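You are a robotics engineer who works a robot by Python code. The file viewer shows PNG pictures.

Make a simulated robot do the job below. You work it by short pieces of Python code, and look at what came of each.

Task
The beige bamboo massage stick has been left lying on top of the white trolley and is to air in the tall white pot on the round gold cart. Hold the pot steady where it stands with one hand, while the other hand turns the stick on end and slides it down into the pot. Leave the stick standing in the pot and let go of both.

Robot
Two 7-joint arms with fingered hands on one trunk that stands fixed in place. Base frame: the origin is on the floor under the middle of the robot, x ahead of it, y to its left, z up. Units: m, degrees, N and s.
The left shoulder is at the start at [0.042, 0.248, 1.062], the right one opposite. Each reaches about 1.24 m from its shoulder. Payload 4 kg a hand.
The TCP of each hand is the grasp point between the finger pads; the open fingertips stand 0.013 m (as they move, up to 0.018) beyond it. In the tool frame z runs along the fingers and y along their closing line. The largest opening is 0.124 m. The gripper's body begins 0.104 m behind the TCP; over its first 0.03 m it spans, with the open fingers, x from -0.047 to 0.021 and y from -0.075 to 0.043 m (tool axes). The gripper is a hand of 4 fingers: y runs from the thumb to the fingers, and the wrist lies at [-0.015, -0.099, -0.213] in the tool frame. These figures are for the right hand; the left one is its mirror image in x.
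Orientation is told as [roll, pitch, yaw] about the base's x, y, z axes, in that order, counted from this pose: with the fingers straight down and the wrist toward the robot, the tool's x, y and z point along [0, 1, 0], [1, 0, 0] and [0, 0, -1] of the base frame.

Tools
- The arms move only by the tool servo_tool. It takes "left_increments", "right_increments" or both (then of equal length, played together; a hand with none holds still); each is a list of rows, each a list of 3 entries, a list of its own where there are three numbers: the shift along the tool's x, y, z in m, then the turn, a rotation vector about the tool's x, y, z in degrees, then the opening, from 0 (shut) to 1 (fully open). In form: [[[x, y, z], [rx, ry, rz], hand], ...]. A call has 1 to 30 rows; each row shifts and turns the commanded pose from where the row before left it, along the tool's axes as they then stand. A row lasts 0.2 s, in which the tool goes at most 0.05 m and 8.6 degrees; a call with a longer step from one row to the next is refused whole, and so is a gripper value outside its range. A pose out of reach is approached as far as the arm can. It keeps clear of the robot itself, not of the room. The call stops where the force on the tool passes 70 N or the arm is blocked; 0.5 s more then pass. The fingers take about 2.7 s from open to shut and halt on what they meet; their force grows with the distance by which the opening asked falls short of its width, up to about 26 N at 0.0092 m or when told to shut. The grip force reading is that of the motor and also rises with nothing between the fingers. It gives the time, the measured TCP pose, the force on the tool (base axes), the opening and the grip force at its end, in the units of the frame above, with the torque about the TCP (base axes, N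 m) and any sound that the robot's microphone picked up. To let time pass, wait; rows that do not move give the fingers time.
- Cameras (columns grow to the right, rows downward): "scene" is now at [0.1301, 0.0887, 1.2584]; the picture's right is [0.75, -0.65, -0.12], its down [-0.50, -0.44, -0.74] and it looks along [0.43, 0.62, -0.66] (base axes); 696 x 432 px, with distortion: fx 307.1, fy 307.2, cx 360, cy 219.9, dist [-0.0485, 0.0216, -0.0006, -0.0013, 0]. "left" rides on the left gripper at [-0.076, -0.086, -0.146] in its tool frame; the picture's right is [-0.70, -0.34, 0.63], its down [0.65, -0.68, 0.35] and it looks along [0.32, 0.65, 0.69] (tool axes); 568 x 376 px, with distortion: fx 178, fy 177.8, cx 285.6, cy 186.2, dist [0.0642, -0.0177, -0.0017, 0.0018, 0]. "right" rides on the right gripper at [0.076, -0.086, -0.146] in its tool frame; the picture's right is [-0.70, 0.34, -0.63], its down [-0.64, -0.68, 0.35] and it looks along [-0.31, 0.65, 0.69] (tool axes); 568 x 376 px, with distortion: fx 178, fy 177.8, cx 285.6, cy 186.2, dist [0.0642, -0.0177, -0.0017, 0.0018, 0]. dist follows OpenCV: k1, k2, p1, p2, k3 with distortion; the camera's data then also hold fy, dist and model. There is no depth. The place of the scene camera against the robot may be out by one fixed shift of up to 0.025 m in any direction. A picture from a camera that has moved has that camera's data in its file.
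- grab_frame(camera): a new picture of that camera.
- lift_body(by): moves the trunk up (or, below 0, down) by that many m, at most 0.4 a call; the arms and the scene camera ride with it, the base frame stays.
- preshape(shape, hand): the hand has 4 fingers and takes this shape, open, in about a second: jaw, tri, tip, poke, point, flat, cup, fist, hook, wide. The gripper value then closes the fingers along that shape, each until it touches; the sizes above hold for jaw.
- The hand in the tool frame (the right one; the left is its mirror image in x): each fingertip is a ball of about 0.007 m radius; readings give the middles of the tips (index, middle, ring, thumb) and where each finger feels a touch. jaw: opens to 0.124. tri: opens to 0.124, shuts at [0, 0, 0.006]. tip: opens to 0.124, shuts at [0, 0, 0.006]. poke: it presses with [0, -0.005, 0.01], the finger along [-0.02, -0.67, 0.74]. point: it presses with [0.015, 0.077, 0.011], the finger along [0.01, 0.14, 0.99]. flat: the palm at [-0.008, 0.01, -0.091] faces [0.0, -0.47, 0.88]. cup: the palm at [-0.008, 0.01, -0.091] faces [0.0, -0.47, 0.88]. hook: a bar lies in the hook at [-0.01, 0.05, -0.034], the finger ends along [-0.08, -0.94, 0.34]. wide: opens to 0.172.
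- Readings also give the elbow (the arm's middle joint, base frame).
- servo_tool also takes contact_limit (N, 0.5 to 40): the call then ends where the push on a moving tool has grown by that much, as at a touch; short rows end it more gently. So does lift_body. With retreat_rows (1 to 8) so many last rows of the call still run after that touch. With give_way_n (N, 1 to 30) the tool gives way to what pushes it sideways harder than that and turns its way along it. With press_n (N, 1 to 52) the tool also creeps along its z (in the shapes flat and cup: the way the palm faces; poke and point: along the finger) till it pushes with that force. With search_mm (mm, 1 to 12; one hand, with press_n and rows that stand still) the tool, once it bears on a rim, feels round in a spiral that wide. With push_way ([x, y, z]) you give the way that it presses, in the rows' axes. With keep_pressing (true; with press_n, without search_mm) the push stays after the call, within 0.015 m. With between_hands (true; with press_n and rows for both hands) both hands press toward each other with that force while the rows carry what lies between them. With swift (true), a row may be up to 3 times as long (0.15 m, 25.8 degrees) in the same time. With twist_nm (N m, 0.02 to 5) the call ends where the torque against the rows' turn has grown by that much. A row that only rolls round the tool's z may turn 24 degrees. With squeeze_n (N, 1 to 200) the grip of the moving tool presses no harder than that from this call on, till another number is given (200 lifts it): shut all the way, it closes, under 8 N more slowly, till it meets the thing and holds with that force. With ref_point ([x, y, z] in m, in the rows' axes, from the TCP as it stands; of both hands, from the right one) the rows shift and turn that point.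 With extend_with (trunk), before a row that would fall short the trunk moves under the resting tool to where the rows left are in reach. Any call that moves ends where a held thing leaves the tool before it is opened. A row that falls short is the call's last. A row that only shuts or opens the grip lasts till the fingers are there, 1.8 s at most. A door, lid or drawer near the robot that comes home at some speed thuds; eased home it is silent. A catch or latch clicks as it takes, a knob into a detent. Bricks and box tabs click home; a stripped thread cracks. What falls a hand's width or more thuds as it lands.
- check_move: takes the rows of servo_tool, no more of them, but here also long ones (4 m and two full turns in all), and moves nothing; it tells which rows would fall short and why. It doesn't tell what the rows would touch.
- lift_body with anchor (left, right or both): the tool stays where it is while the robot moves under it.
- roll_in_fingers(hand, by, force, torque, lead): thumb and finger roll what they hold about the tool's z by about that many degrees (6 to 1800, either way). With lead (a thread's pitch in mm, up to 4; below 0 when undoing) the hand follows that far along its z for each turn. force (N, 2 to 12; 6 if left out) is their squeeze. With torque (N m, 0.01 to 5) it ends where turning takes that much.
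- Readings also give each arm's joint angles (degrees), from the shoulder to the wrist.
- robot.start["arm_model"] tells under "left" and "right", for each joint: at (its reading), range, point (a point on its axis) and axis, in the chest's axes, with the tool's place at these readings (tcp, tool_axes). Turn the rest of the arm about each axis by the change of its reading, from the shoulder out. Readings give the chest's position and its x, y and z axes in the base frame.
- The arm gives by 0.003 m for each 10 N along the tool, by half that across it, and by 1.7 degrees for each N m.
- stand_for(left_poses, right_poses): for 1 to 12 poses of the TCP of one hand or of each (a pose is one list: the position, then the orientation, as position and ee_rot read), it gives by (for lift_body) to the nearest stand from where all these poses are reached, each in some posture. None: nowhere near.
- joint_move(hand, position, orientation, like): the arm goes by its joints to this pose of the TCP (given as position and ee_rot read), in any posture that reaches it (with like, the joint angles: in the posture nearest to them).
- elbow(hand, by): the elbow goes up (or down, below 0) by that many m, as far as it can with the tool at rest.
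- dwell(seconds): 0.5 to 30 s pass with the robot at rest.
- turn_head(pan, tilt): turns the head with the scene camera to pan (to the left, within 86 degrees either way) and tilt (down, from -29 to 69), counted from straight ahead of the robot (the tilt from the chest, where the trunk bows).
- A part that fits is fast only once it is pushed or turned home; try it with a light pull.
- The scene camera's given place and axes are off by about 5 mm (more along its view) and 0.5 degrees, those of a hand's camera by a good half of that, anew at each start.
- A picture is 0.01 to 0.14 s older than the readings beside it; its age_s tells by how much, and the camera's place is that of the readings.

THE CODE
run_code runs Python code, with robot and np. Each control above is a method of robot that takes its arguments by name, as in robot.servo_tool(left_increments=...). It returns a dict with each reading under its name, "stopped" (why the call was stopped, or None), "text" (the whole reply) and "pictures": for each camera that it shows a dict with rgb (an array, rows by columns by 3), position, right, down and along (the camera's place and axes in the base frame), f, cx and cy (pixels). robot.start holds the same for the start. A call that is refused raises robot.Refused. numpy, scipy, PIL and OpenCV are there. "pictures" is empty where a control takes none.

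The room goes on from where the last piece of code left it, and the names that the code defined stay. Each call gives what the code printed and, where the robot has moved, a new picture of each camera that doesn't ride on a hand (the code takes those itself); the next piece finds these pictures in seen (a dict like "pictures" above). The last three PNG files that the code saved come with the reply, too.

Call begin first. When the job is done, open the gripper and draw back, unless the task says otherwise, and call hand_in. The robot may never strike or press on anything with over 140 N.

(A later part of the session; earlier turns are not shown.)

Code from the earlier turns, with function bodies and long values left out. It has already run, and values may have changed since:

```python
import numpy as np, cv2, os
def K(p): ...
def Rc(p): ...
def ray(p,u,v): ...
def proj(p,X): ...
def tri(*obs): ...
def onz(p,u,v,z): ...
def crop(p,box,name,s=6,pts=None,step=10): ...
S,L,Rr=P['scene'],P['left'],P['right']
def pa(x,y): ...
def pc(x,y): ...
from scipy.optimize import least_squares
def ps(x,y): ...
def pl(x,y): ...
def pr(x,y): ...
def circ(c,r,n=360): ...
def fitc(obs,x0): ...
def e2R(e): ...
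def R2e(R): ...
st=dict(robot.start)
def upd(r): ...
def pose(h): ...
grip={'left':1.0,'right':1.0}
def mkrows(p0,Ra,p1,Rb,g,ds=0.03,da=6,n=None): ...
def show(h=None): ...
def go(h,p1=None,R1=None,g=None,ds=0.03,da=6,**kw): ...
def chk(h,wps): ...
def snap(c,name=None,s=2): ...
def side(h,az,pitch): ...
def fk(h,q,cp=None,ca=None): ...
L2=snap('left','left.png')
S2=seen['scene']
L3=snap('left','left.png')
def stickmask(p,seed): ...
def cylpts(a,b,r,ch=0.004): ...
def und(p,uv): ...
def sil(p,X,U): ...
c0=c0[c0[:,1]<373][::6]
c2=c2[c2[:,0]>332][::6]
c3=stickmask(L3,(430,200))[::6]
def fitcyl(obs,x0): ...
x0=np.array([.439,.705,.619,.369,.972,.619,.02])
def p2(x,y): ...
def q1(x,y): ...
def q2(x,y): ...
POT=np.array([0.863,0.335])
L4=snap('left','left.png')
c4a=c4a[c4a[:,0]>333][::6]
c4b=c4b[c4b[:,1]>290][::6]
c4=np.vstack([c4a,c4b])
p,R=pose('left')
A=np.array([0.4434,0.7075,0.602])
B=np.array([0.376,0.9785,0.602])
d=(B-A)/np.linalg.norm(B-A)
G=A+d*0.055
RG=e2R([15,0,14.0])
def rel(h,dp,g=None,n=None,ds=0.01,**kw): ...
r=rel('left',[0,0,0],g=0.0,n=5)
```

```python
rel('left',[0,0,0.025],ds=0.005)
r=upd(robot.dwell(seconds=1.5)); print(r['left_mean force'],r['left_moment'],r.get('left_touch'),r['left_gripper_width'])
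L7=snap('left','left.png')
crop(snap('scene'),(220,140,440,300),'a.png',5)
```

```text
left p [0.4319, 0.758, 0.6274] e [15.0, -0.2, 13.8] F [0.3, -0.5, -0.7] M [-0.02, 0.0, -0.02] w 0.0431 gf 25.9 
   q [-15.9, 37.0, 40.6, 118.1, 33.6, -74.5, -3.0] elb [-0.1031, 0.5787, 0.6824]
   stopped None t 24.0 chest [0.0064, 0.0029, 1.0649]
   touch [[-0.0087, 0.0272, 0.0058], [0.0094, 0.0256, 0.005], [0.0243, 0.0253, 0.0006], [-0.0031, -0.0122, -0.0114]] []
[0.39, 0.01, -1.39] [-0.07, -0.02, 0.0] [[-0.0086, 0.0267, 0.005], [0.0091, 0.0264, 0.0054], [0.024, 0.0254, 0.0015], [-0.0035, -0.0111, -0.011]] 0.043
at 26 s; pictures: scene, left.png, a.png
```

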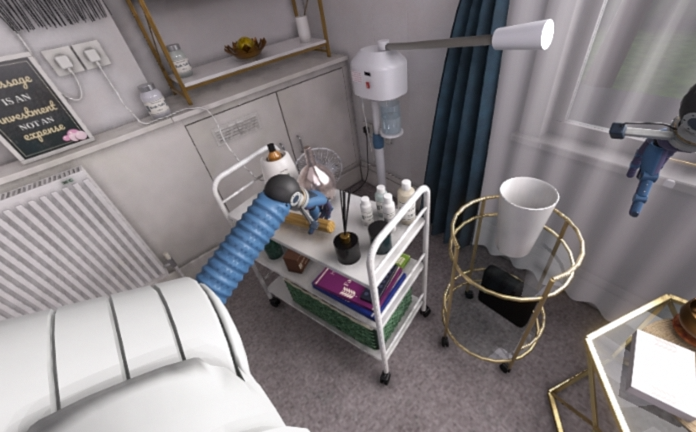

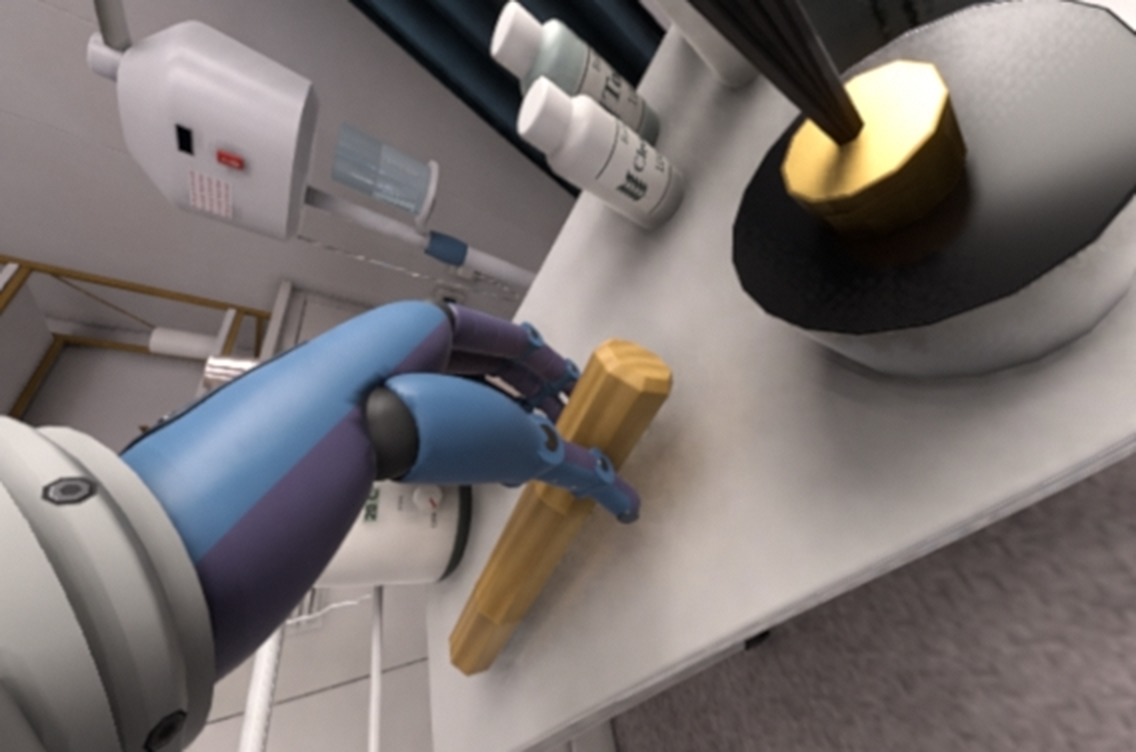

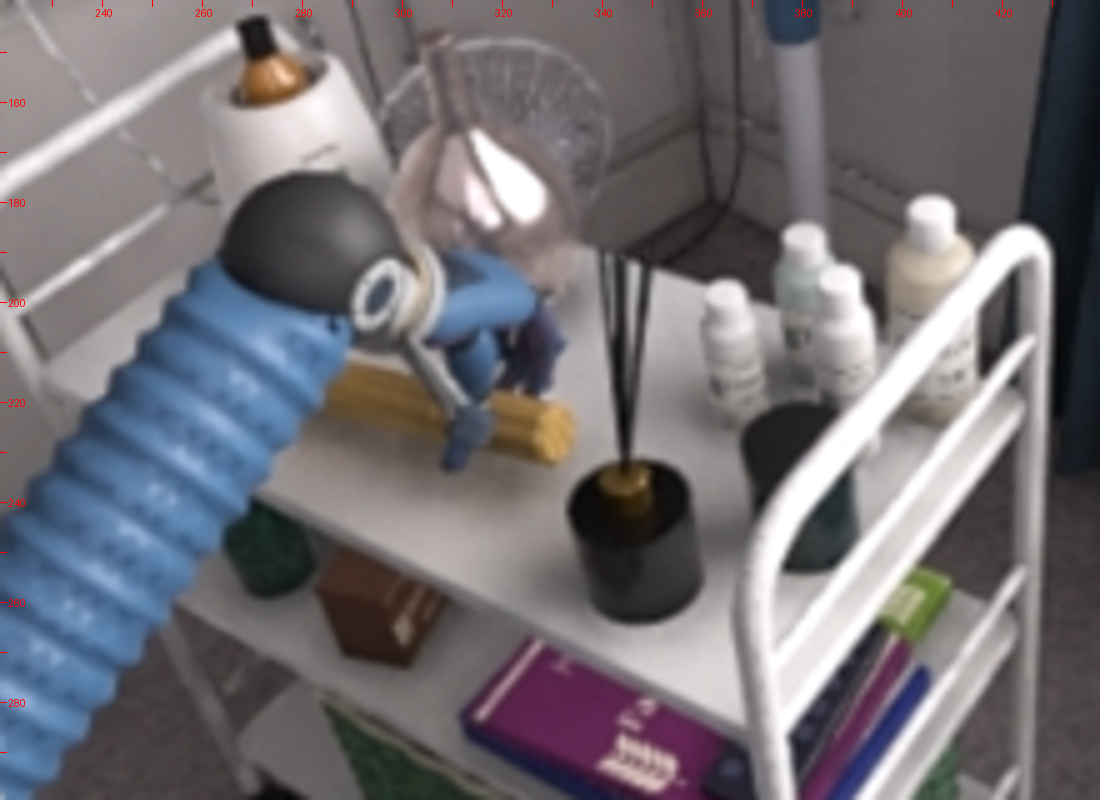

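```python
def stickpts(p):
    im=p['rgb'].astype(float); s=4
    im=cv2.resize(im,None,fx=s,fy=s,interpolation=cv2.INTER_CUBIC)
    c=(im[...,0]-im[...,2])/(im[...,0]+im[...,2]+20)
    m=(c>0.19).astype(np.uint8)
    hand=cv2.dilate(((im[...,2]-im[...,1]>8)&(c<0.0)).astype(np.uint8),np.ones((25,25),np.uint8))
    return m,hand
def heldfit(p,seeds,x0,h='left',extra=[]):
    m,hand=stickpts(p); pts=[]
    for sd in seeds: 
        c=stickmask(p,sd); ij=((c+.5)*4).astype(int); pts.append(c[hand[ij[:,1],ij[:,0]]==0][::5])
    pts=np.vstack(pts); obs=[(p,pts)]+extra; Us=[und(a,b) for a,b in obs]
    def ab(x):
        dd=x[3:6]/np.linalg.norm(x[3:6]); return x[:3],x[:3]+0.28*dd
    f=lambda x: np.r_[np.concatenate([sil(a,cylpts(*ab(x),0.0198,0.005),U) for (a,b),U in zip(obs,Us)]),10*(np.linalg.norm(x[3:6])-1)]
    s=least_squares(f,x0,loss='soft_l1',f_scale=0.5,x_scale=0.01)
    a,b=ab(s.x); tp,R=pose(h)
    print('a',a,'b',b,'rms',round(s.fun.std(),2),'tool a',R.T@(a-tp),'tool dir',R.T@(b-a)/0.28)
    return a,b,pts
a,b,pts=heldfit(L7,[(310,195),(255,295)],np.r_[A+[0,0,.03],d])
rel('left',[0,0,0.03],ds=0.005)
r=upd(robot.dwell(seconds=1.5)); print(r['left_mean force'],r['left_moment'],r.get('left_touch'),r['left_gripper_width'])
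L8=snap('left','left.png')
```

```text
a [0.4576 0.7108 0.628 ] b [0.3593 0.9716 0.6017] rms 0.49 tool a [-0.0502  0.0137 -0.0142] tool dir [ 0.9308 -0.1173  0.3462]
left p [0.4315, 0.7592, 0.656] e [15.0, -0.2, 13.9] F [-0.7, -0.1, -1.1] M [-0.06, 0.04, -0.01] w 0.0415 gf 26.1 
   q [-15.5, 38.5, 42.0, 119.4, 35.0, -77.3, -2.3] elb [-0.094, 0.5933, 0.6931]
   stopped None t 27.4 chest [0.0065, 0.003, 1.0649]
   touch [[-0.0083, 0.028, 0.0043], [0.008, 0.026, 0.0031], [0.0232, 0.0233, 0.0035], [-0.0005, -0.0105, -0.0106]] []
[0.31, 0.08, -1.62] [-0.05, -0.02, -0.08] [[-0.008, 0.0281, 0.005], [0.0084, 0.0265, 0.0037], [0.023, 0.0218, 0.0033], [-0.0021, -0.0111, -0.0107]] 0.0412
at 29 s; pictures: scene, left.png
```

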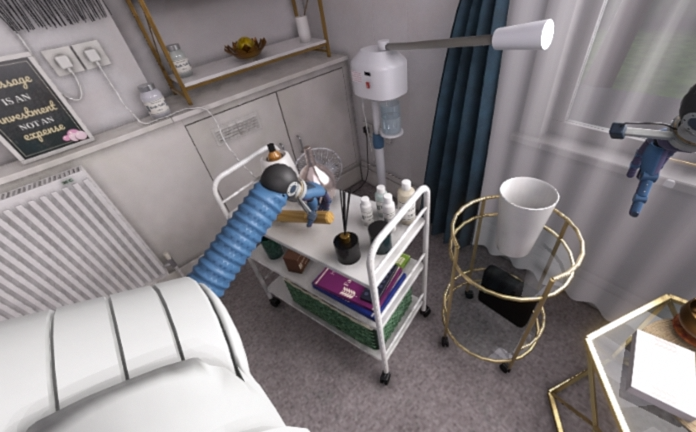

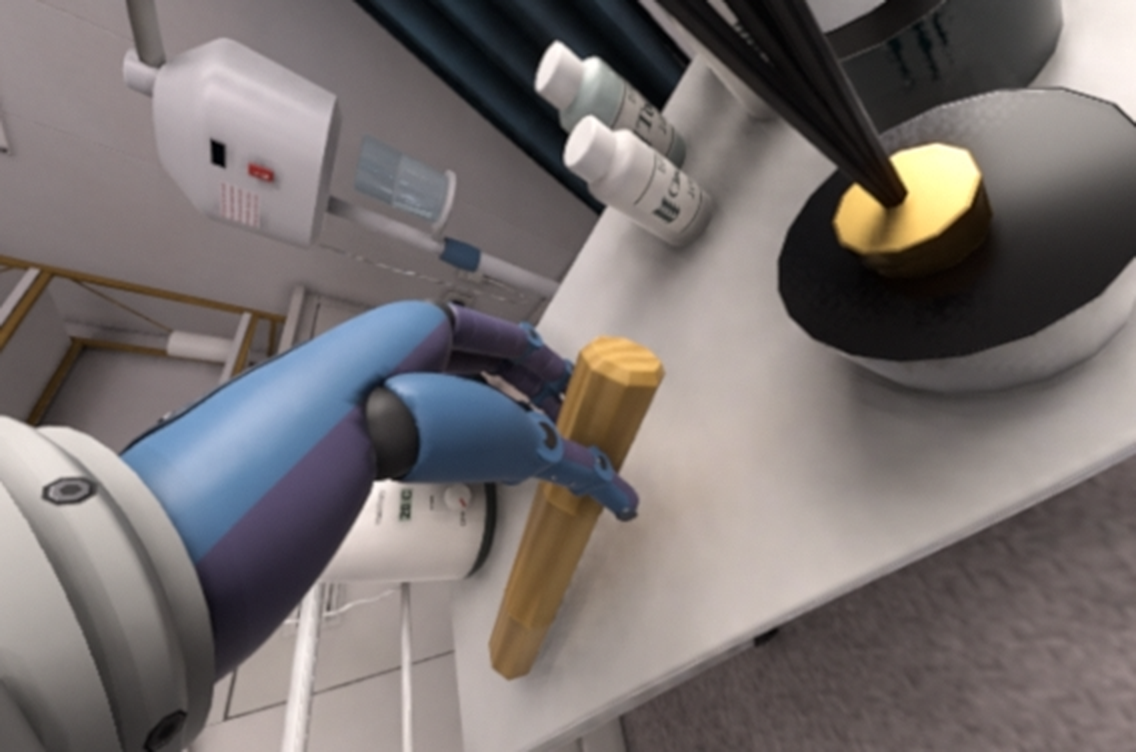

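```python
a,b,pts=heldfit(L8,[(305,195),(265,295)],np.r_[a+[0,0,.03],(b-a)/.28])
r=upd(robot.dwell(seconds=3)); print(r['left_mean force'],r['left_moment'],r.get('left_touch'),r['left_gripper_width'],r['left_fingertips'])
L9=snap('left')
a,b,pts=heldfit(L9,[(305,195),(265,295)],np.r_[a,(b-a)/.28])
crop(L9,(200,140,380,350),'a.png',5,pts=pts)
crop(snap('scene'),(220,140,440,300),'b.png',5)
```

```text
a [0.4669 0.7165 0.6576] b [0.3515 0.9654 0.6014] rms 0.44 tool a [-0.0478  0.0241 -0.0141] tool dir [ 0.8768 -0.1889  0.4421]
[0.28, -0.08, -1.35] [-0.04, 0.01, 0.01] [[-0.0079, 0.0287, 0.0046], [0.0093, 0.0257, 0.0041], [0.0229, 0.0225, 0.0038], [-0.0021, -0.0102, -0.0108]] 0.0409 [[-0.008, 0.0318, 0.0048], [0.0086, 0.0295, 0.0056], [0.025, 0.0261, 0.0006], [0.0006, -0.0233, 0.0072]]
a [0.4666 0.7168 0.6578] b [0.3515 0.9657 0.6014] rms 0.44 tool a [-0.0475  0.0238 -0.0144] tool dir [ 0.8762 -0.1863  0.4445]
at 32 s; pictures: scene, a.png, b.png
```

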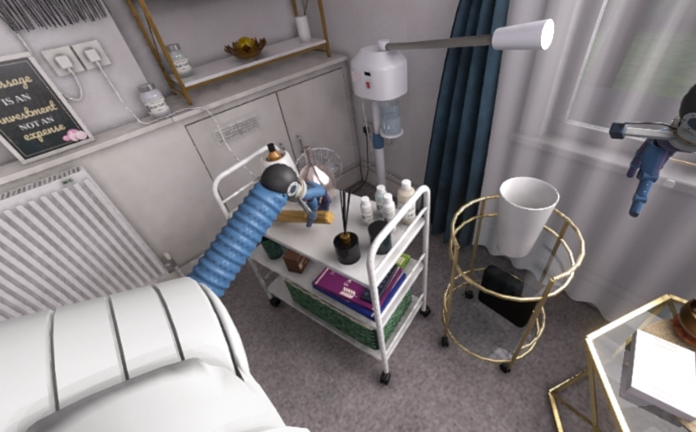

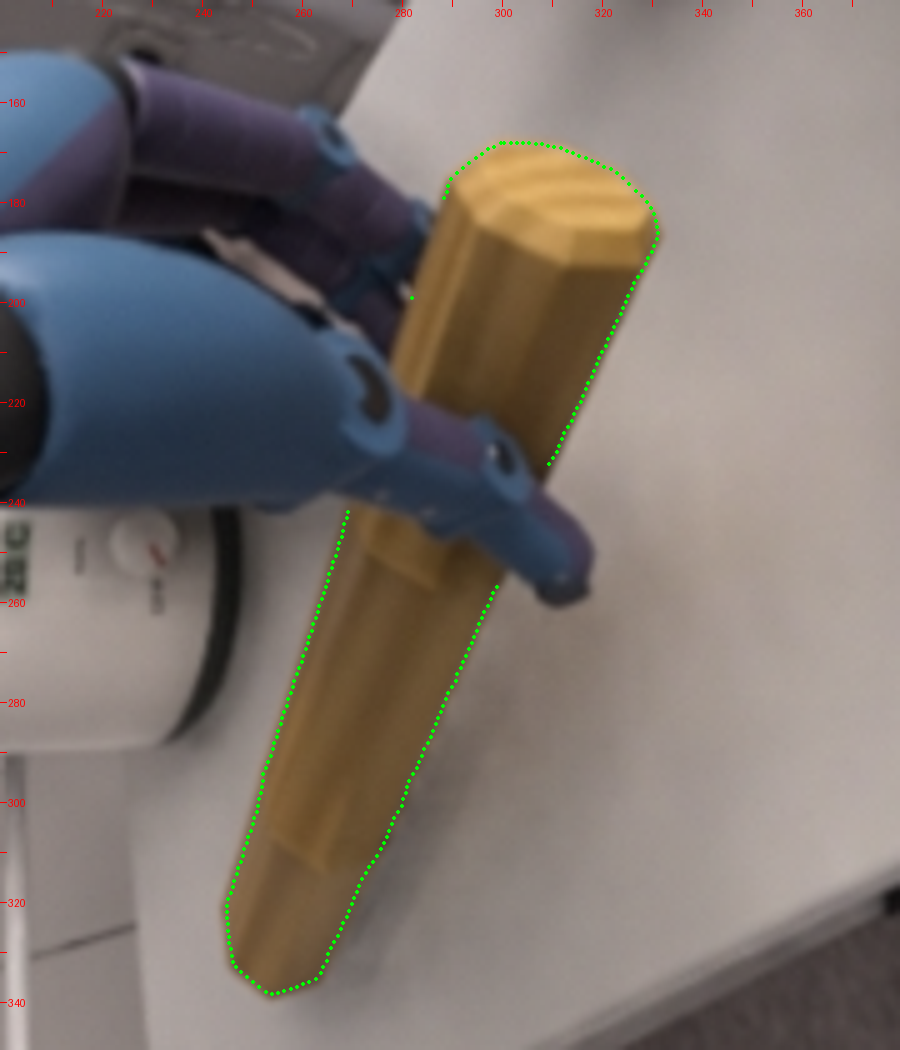

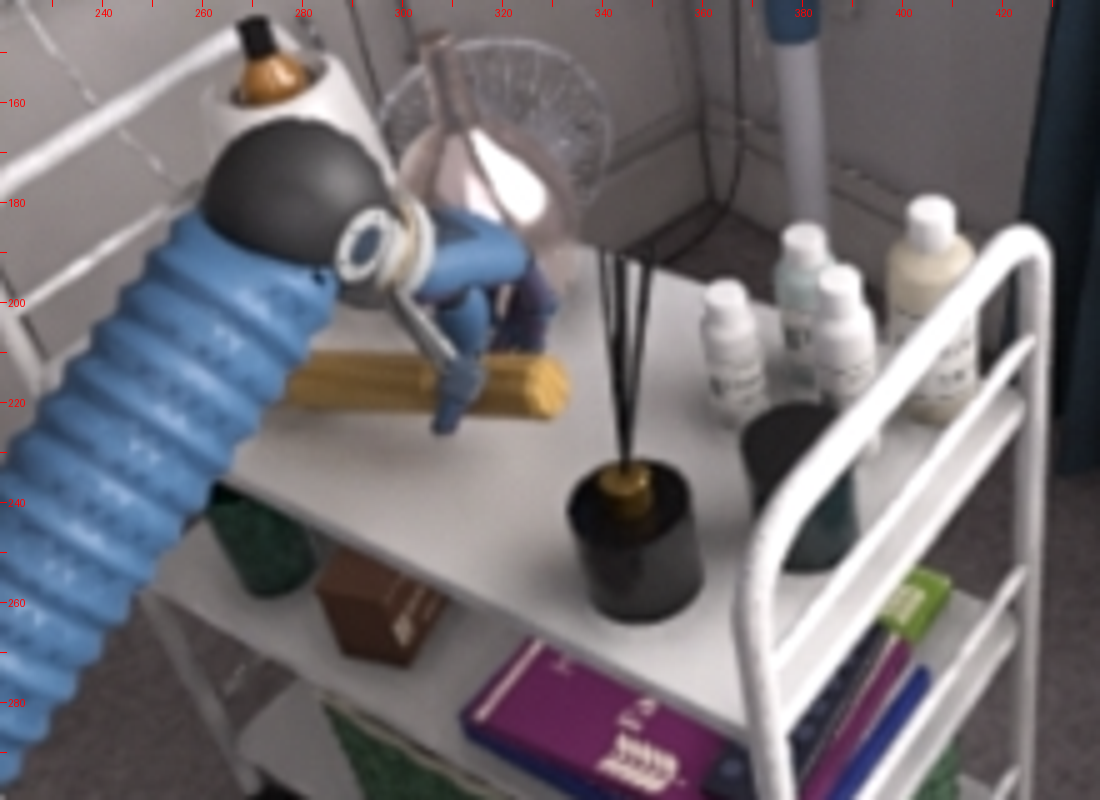

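```python
r=upd(robot.preshape(shape='wide',hand='right')); print(r['right_fingertips'],r['right_gripper_width'])
AZ=80; RP=side('right',AZ,15); fw=np.array([np.cos(np.radians(AZ)),np.sin(np.radians(AZ)),0])
PG=np.r_[POT,0.645]
chk('right',[(PG-0.17*fw+[0,0,0.13],RP),(PG-0.12*fw+[0,0,0.03],RP),(PG,RP)])
go('right',PG-0.17*fw+[0,0,0.13],RP)
show('left'); print(st.get('left_touch'))
R3=snap('right','right.png')
```

```text
[[0.0081, 0.0917, -0.0128], [-0.009, 0.0922, -0.0126], [-0.026, 0.092, -0.0167], [-0.0003, -0.0907, -0.0145]] 0.1717
every row is in reach
right fingertips at the last pose, as now bent (base frame): [[0.952, 0.308, 0.655], [0.951, 0.304, 0.639], [0.95, 0.296, 0.623], [0.771, 0.335, 0.649]]
right p [0.8349, 0.1653, 0.7739] e [75.1, 0.2, -9.8] F [-0.1, 1.1, 0.2] M [-0.02, -0.01, 0.0] w 0.1721 gf 0.0 
   q [50.2, 17.6, -50.0, 94.4, 24.1, -31.1, 99.7] elb [0.3917, -0.3783, 0.6984]
   stopped None t 36.1 chest [0.0058, 0.0024, 1.0663]
left p [0.4316, 0.7593, 0.6562] e [15.0, -0.2, 13.9] F [-0.3, -0.4, -1.6] M [-0.01, -0.01, 0.01] w 0.0434 gf 26.4 
   q [-15.4, 38.6, 41.9, 119.3, 34.9, -77.3, -2.3] elb [-0.0949, 0.591, 0.6915]
   stopped None t 36.1 chest [0.0058, 0.0024, 1.0663]
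[[-0.0082, 0.0295, 0.0054], [0.0087, 0.0258, 0.0044], [0.0231, 0.0231, 0.004], [-0.0017, -0.0109, -0.0111]]
at 36 s; pictures: scene, right.png
```

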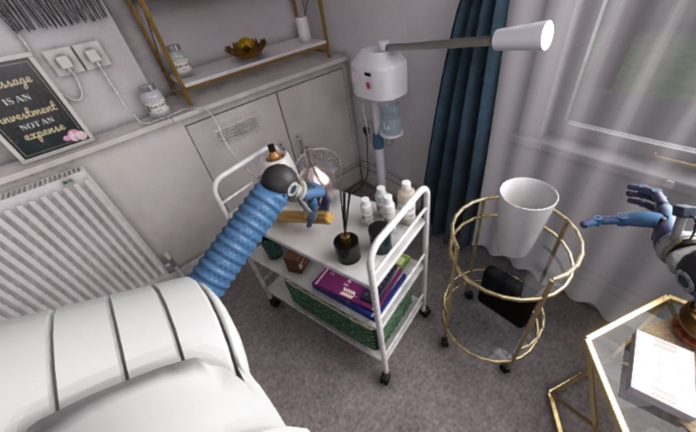

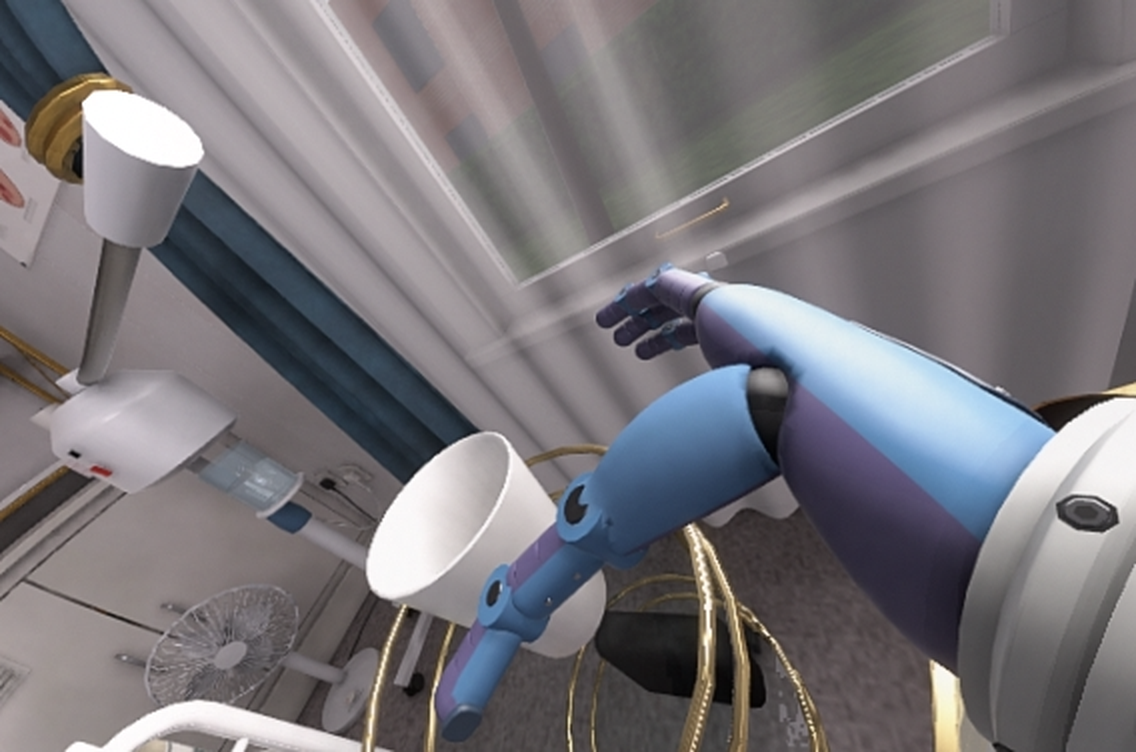

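```python
upd(robot.elbow(hand='right',by=0.10)); show('right')
go('right',PG-0.10*fw+[0,0,0.03],RP,ds=0.02)
R4=snap('right')
def potpts(p,c=POT): 
    return np.vstack([proj(p,circ(np.r_[c,0.714],0.074,60)),proj(p,circ(np.r_[c,0.508],0.052,40))])
crop(R4,(140,90,400,376),'a.png',4,pts=potpts(R4))
print(fk('right',st['right_joint angles'])[2][3:])
print('steamer head',tri((S,547,35),(R3,71,63)))
```

```text
right p [0.8342, 0.1655, 0.7738] e [75.2, 0.2, -10.0] F [0.1, -0.4, 0.0] M [0.01, 0.03, -0.01] w 0.1721 gf 0.0 
   q [64.0, 24.9, -70.3, 94.3, 8.9, -26.3, 132.4] elb [0.4475, -0.4336, 0.7934]
   stopped None t 37.5 chest [0.0059, 0.002, 1.0667]
right p [0.846, 0.2363, 0.6749] e [75.0, 0.2, -9.9] F [0.1, -0.9, -0.1] M [-0.02, 0.01, 0.0] w 0.1721 gf 0.0 
   q [57.2, 15.0, -68.2, 81.6, -0.5, -20.6, 132.4] elb [0.4358, -0.3475, 0.7334]
   stopped None t 40.0 chest [0.0058, 0.0027, 1.0666]
[[ 0.4324 -0.3507  0.7339]
 [ 0.5372 -0.2344  0.7136]
 [ 0.7093  0.0429  0.7213]
 [ 0.7491  0.0792  0.71  ]]
steamer head (array([1.0194, 0.4476, 1.059 ]), [0.0011, 0.0011])
at 40 s; pictures: scene, a.png
```

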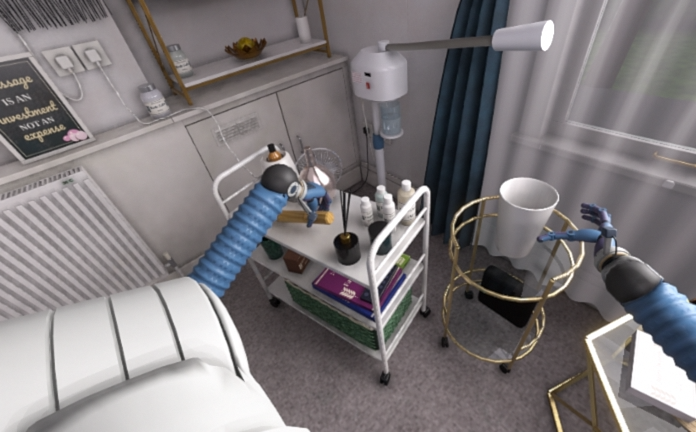

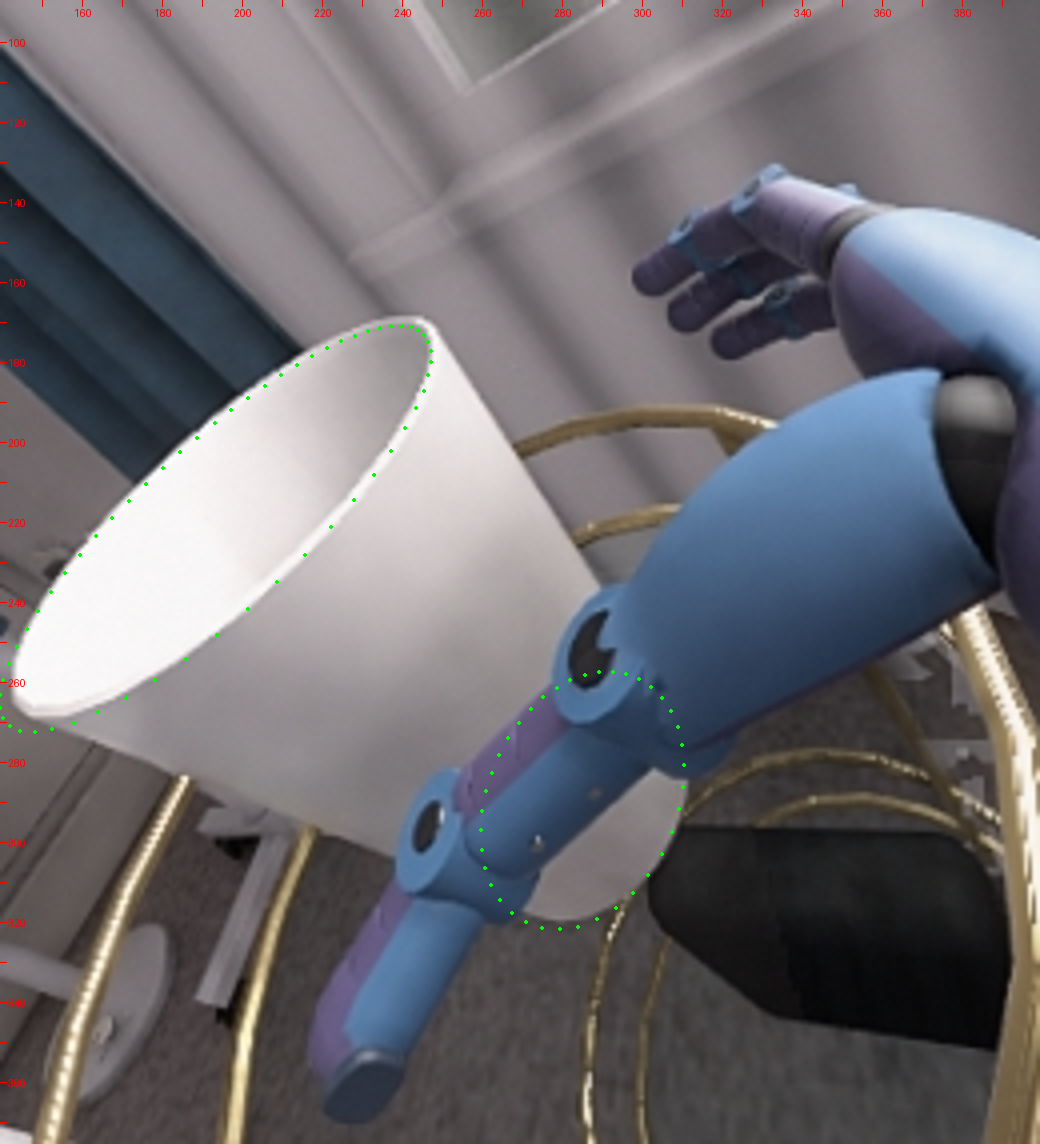

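```python
POT=np.array([0.8655,0.335]); PG=np.r_[POT,0.645]
go('right',PG-0.06*fw+[0,0,0.005],RP,ds=0.01,contact_limit=3); print(st.get('right_touch'))
r=go('right',PG-0.002*fw,RP,ds=0.005,contact_limit=2.5); print(r.get('right_touch'))
R5=snap('right')
crop(R5,(140,60,420,376),'a.png',3,pts=potpts(R5,POT))
sc=snap('scene'); crop(sc,(450,150,660,320),'b.png',5,pts=potpts(sc,POT))
```

```text
right p [0.8551, 0.2778, 0.6516] e [74.8, -0.2, -9.7] F [0.0, 0.3, 0.0] M [-0.03, 0.01, -0.02] w 0.1721 gf 0.1 
   q [56.3, 9.6, -67.4, 75.0, -3.7, -18.7, 132.1] elb [0.4349, -0.3019, 0.7209]
   stopped None t 42.3 chest [0.0061, 0.0046, 1.0646]
None
right p [0.8637, 0.3318, 0.6454] e [74.9, 0.0, -10.0] F [-1.2, -2.3, 0.6] M [0.02, -0.02, 0.02] w 0.1721 gf 0.0 
   q [56.7, 3.1, -66.6, 67.8, -7.0, -17.5, 133.4] elb [0.4384, -0.2435, 0.7223]
   stopped None t 45.1 chest [0.006, 0.005, 1.0646]
[None, None, None, [0.007, -0.0425, -0.0499]]
at 45 s; pictures: scene, a.png, b.png
```

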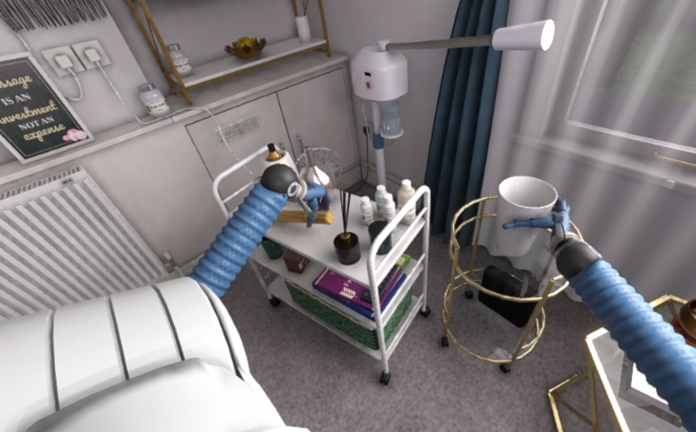

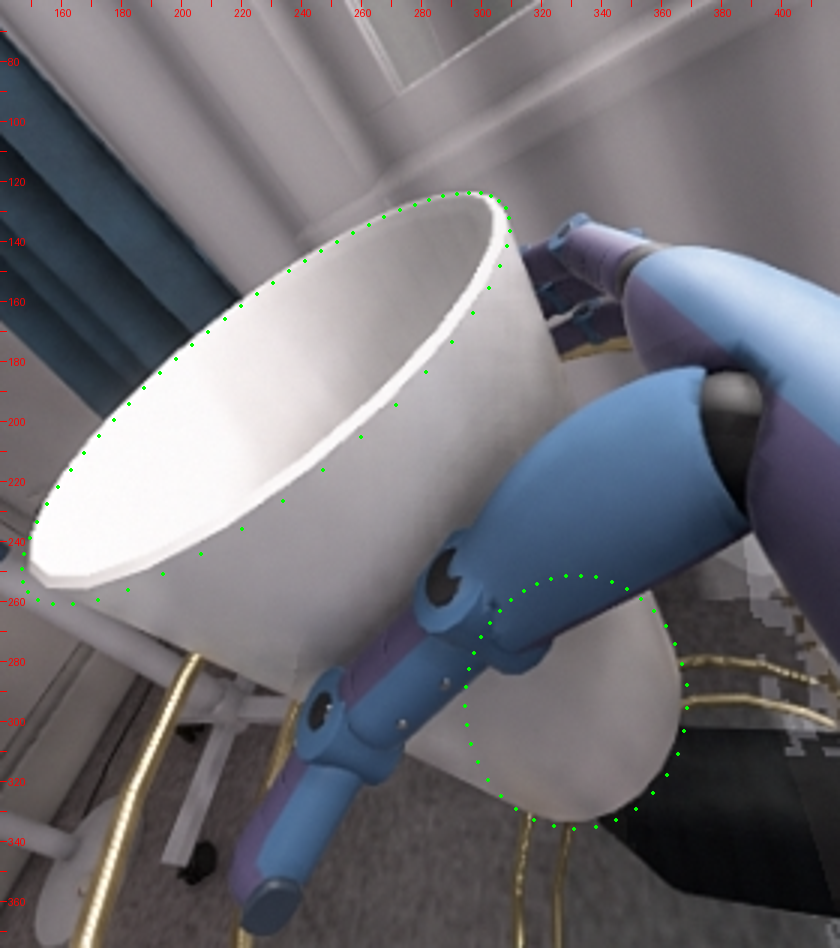

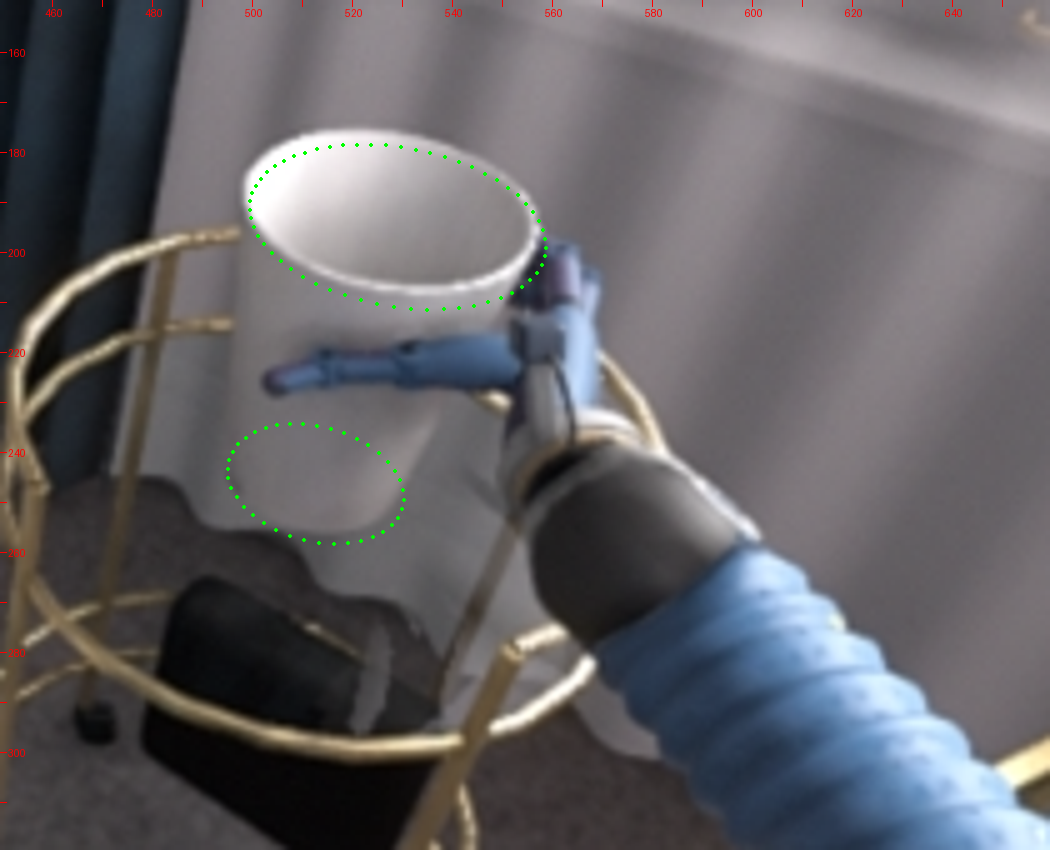

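```python
lat=RP[:,1]
rel('right',-0.008*lat-0.004*fw,n=4)
r=upd(robot.dwell(seconds=1)); print(r['right_mean force'],r.get('right_touch'))
R6=snap('right')
crop(R6,(140,60,420,376),'a.png',3,pts=potpts(R6,POT))
sc=snap('scene'); crop(sc,(450,150,660,320),'b.png',5,pts=potpts(sc,POT))
crop(S2,(450,150,660,320),'c.png',5,pts=potpts(S2,POT))
```

```text
right p [0.8559, 0.3294, 0.6449] e [74.9, 0.0, -10.0] F [0.3, 0.6, 0.1] M [-0.01, -0.01, 0.01] w 0.1721 gf 0.1 
   q [55.9, 3.8, -66.4, 69.4, -7.2, -18.3, 133.0] elb [0.4304, -0.2488, 0.7178]
   stopped None t 46.4 chest [0.006, 0.0049, 1.0646]
   touch None []
[0.0, -0.09, -0.11] None
at 47 s; pictures: scene, a.png, b.png, c.png
```

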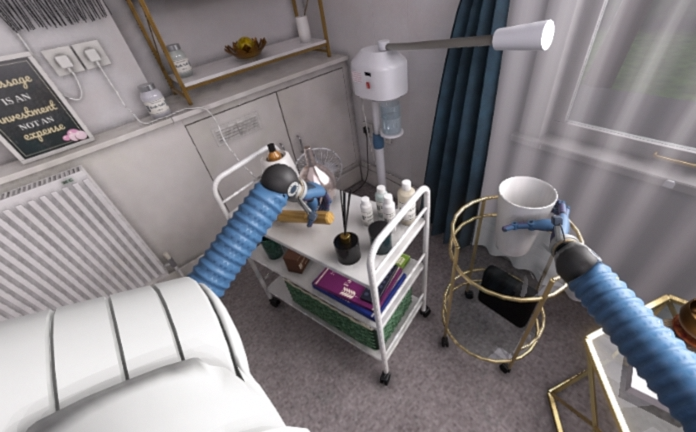

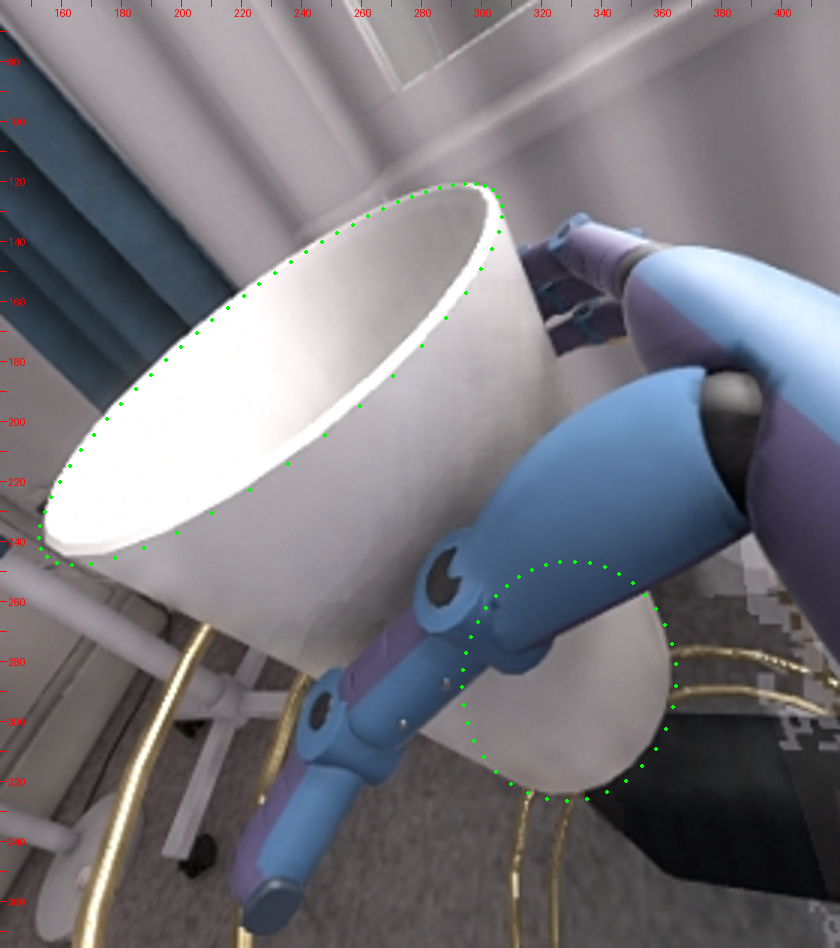

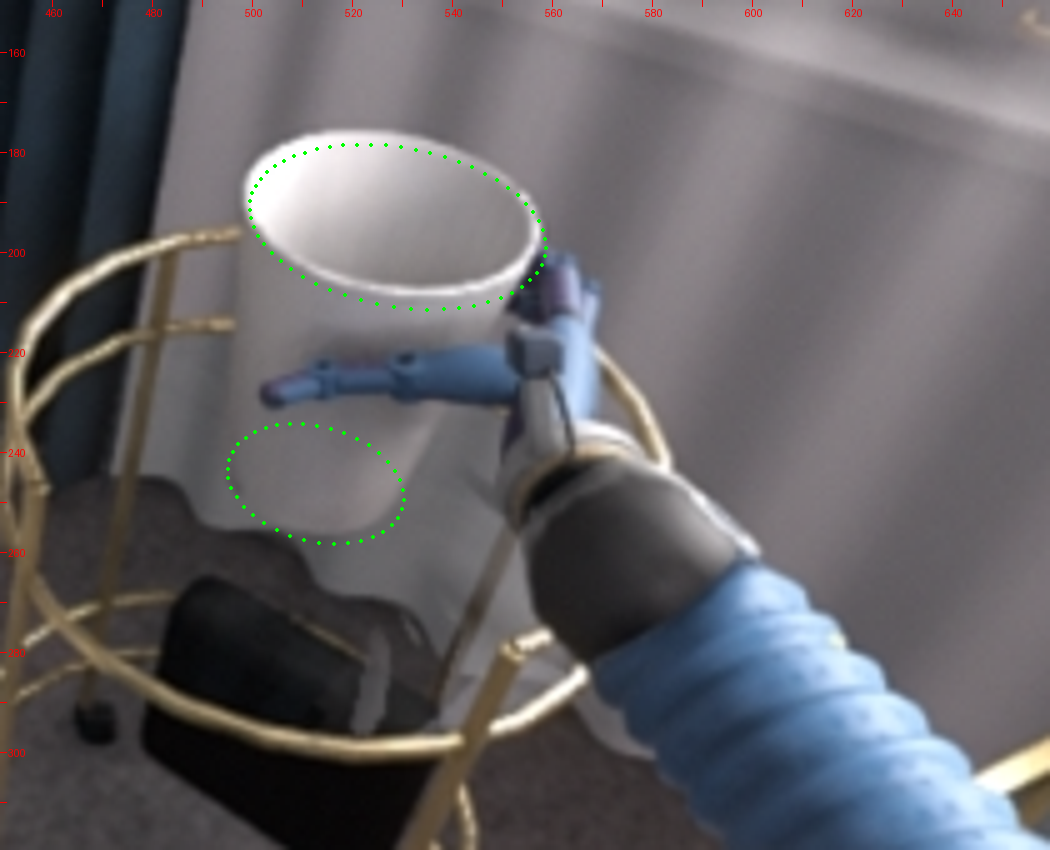

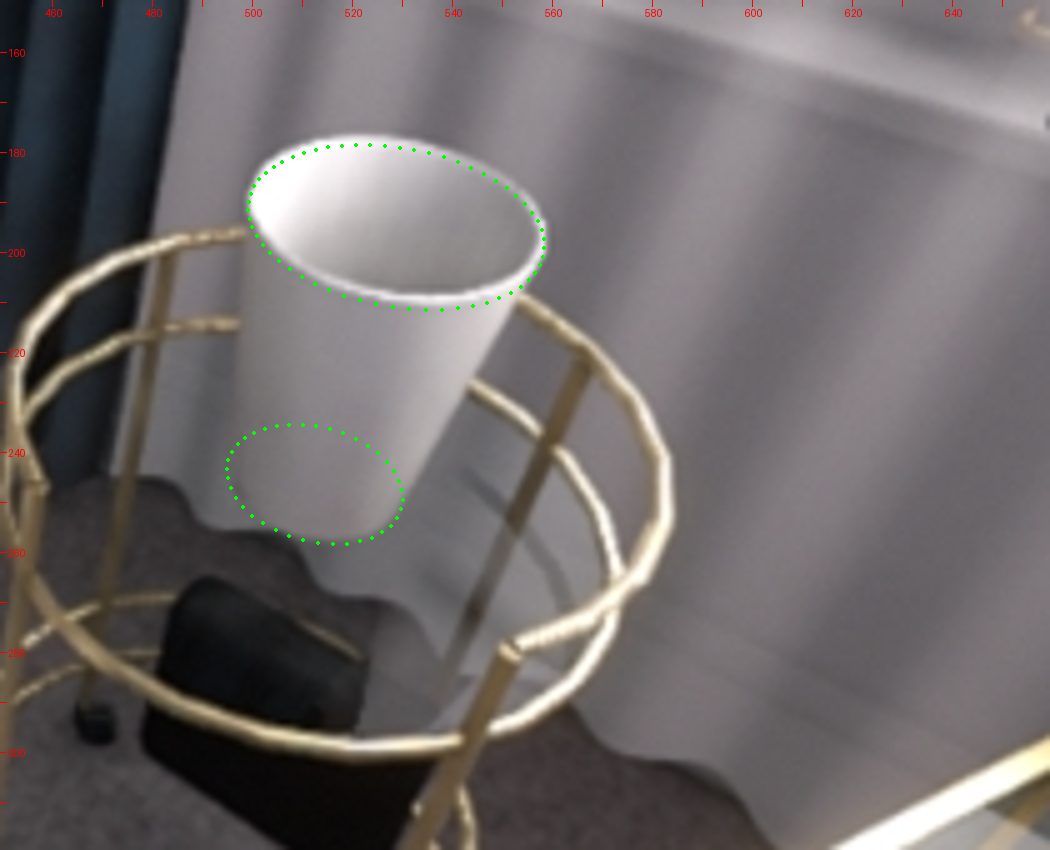

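```python
for g in [0.95,0.91,0.88,0.85]:
    grip['right']=g
    r=upd(robot.servo_tool(right_increments=[[[0,0,0],[0,0,0],g]]*3,squeeze_n=6))
    print(g,r['right_gripper_width'],r['right_grip_force'],r.get('right_mean force'),r.get('right_touch'),r['right_fingertips'])
    t=r.get('right_touch')
    if t and t[3] is not None and any(x is not None for x in t[:3]): break
R7=snap('right')
crop(R7,(140,60,420,376),'a.png',3,pts=potpts(R7,POT))
sc=snap('scene'); crop(sc,(450,150,660,320),'b.png',5,pts=potpts(sc,POT))
```

```text
0.95 0.163 0.2 [0.08, -0.11, -0.19] None [[0.0082, 0.0896, -0.009], [-0.009, 0.0888, -0.0087], [-0.0258, 0.0886, -0.0147], [-0.0002, -0.0894, -0.0119]]
0.91 0.1549 0.2 [0.24, 0.09, -0.03] None [[0.0075, 0.0849, -0.0061], [-0.0091, 0.0868, -0.0068], [-0.0251, 0.0859, -0.0098], [-0.0005, -0.0854, -0.0084]]
0.88 0.1526 0.2 [0.5, 0.0, 0.02] None [[0.008, 0.0814, -0.0027], [-0.0081, 0.0816, -0.0053], [-0.0256, 0.0803, -0.0061], [-0.0004, -0.078, -0.0036]]
0.85 0.1356 0.1 [0.64, -0.13, -0.04] None [[0.0079, 0.0796, -0.0023], [-0.0091, 0.0803, -0.0019], [-0.0251, 0.08, -0.0069], [0.0009, -0.0766, -0.0034]]
at 54 s; pictures: scene, a.png, b.png
```

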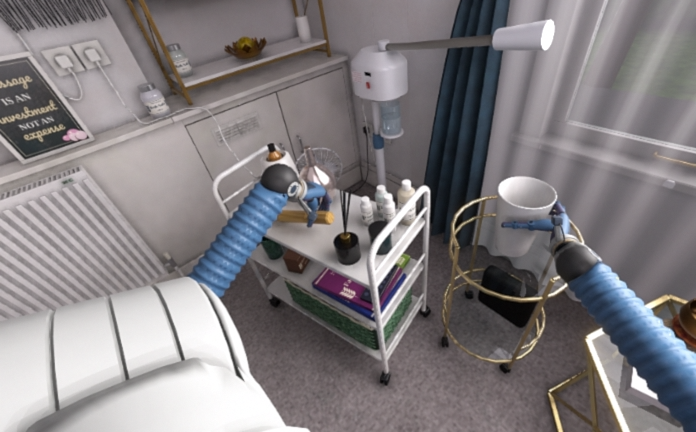

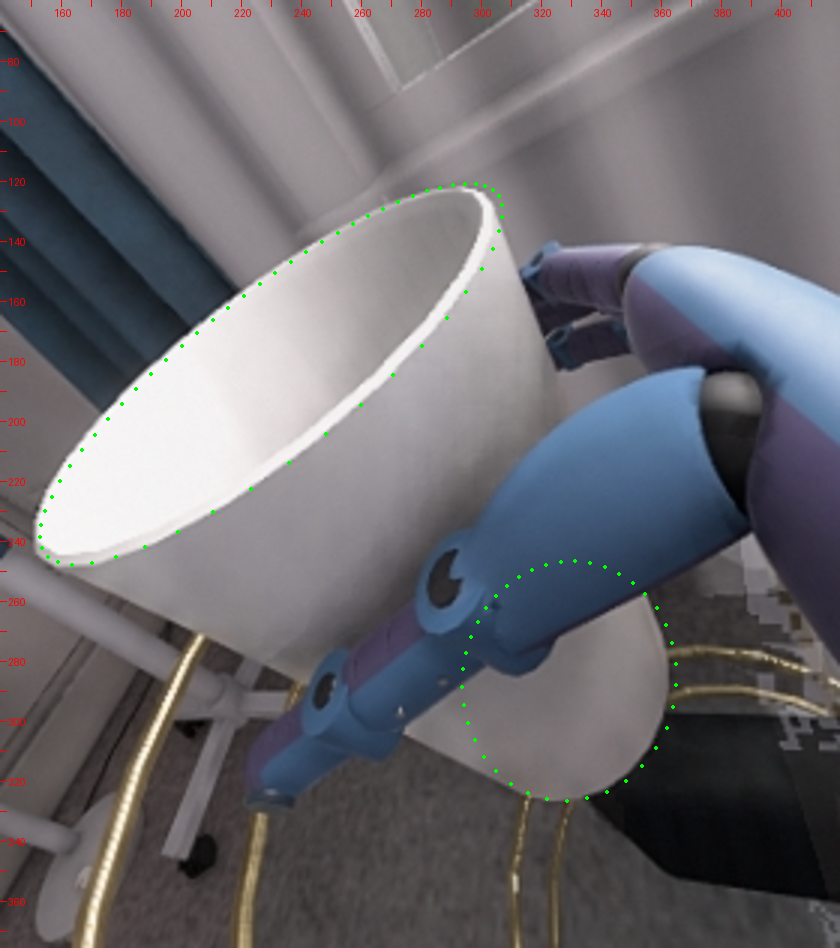

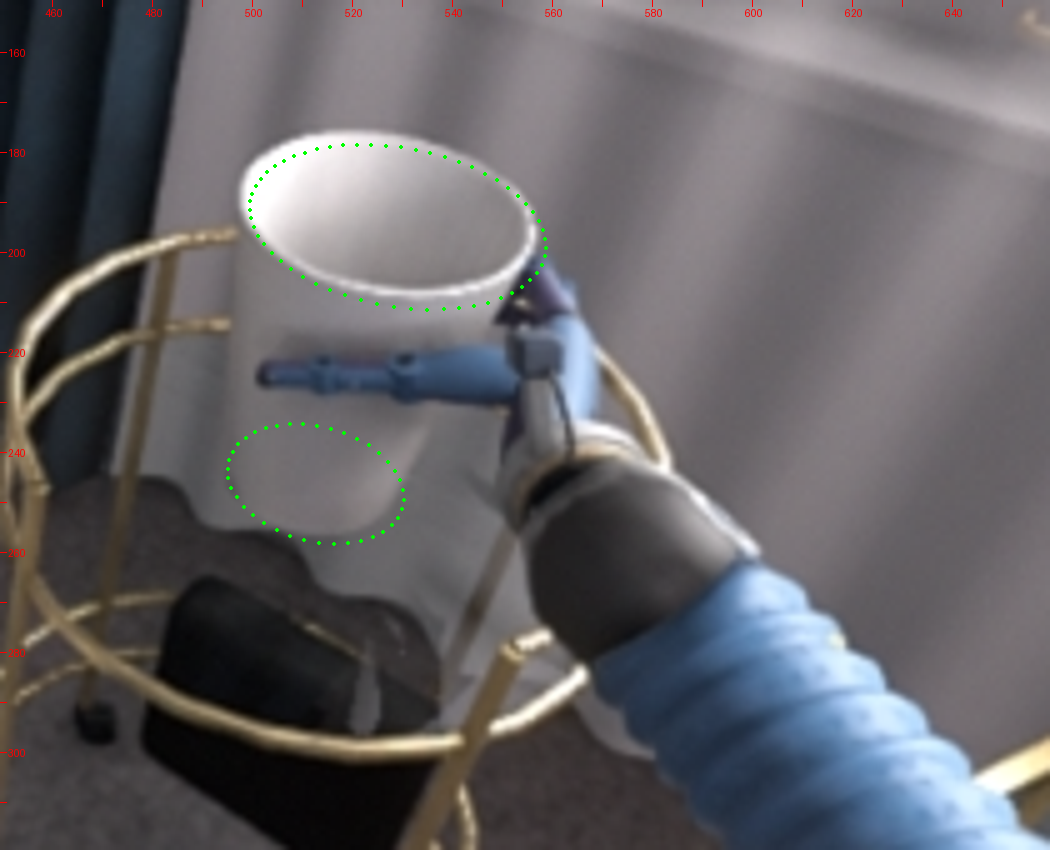

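```python
for g in [0.82,0.79,0.76,0.72]:
    grip['right']=g
    r=upd(robot.servo_tool(right_increments=[[[0,0,0],[0,0,0],g]]*4,squeeze_n=6))
    print(g,r['right_gripper_width'],r['right_grip_force'],r.get('right_mean force'),r.get('right_touch'),r['right_fingertips'])
    t=r.get('right_touch')
    if t and t[3] is not None and any(x is not None for x in t[:3]) and r['right_grip_force']>4: break
R7=snap('right')
crop(R7,(140,60,420,376),'a.png',3,pts=potpts(R7,POT))
sc=snap('scene'); crop(sc,(450,150,660,320),'b.png',5,pts=potpts(sc,POT))
```

```text
0.82 0.1415 0.1 [0.73, -0.36, 0.18] [[0.0084, 0.0712, 0.002], None, None, None] [[0.008, 0.0773, 0.0013], [-0.0094, 0.0778, -0.0004], [-0.0247, 0.0791, -0.0053], [-0.0001, -0.0777, -0.0037]]
0.79 0.1365 0.1 [1.01, -0.32, 0.07] [[0.008, 0.0699, 0.0014], None, None, None] [[0.008, 0.0761, 0.0008], [-0.0091, 0.0747, 0.0003], [-0.0245, 0.076, -0.0041], [-0.0009, -0.0747, -0.0028]]
0.76 0.1328 4.9 [0.0, -1.03, 0.04] [[0.0086, 0.0684, 0.0032], [-0.0078, 0.066, 0.004], [-0.024, 0.063, 0.0015], [0.0023, -0.0591, -0.0174]] [[0.0083, 0.074, 0.0022], [-0.0099, 0.0725, 0.0026], [-0.0255, 0.0694, 0.0], [-0.0002, -0.0686, -0.0001]]
at 61 s; pictures: scene, a.png, b.png
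```

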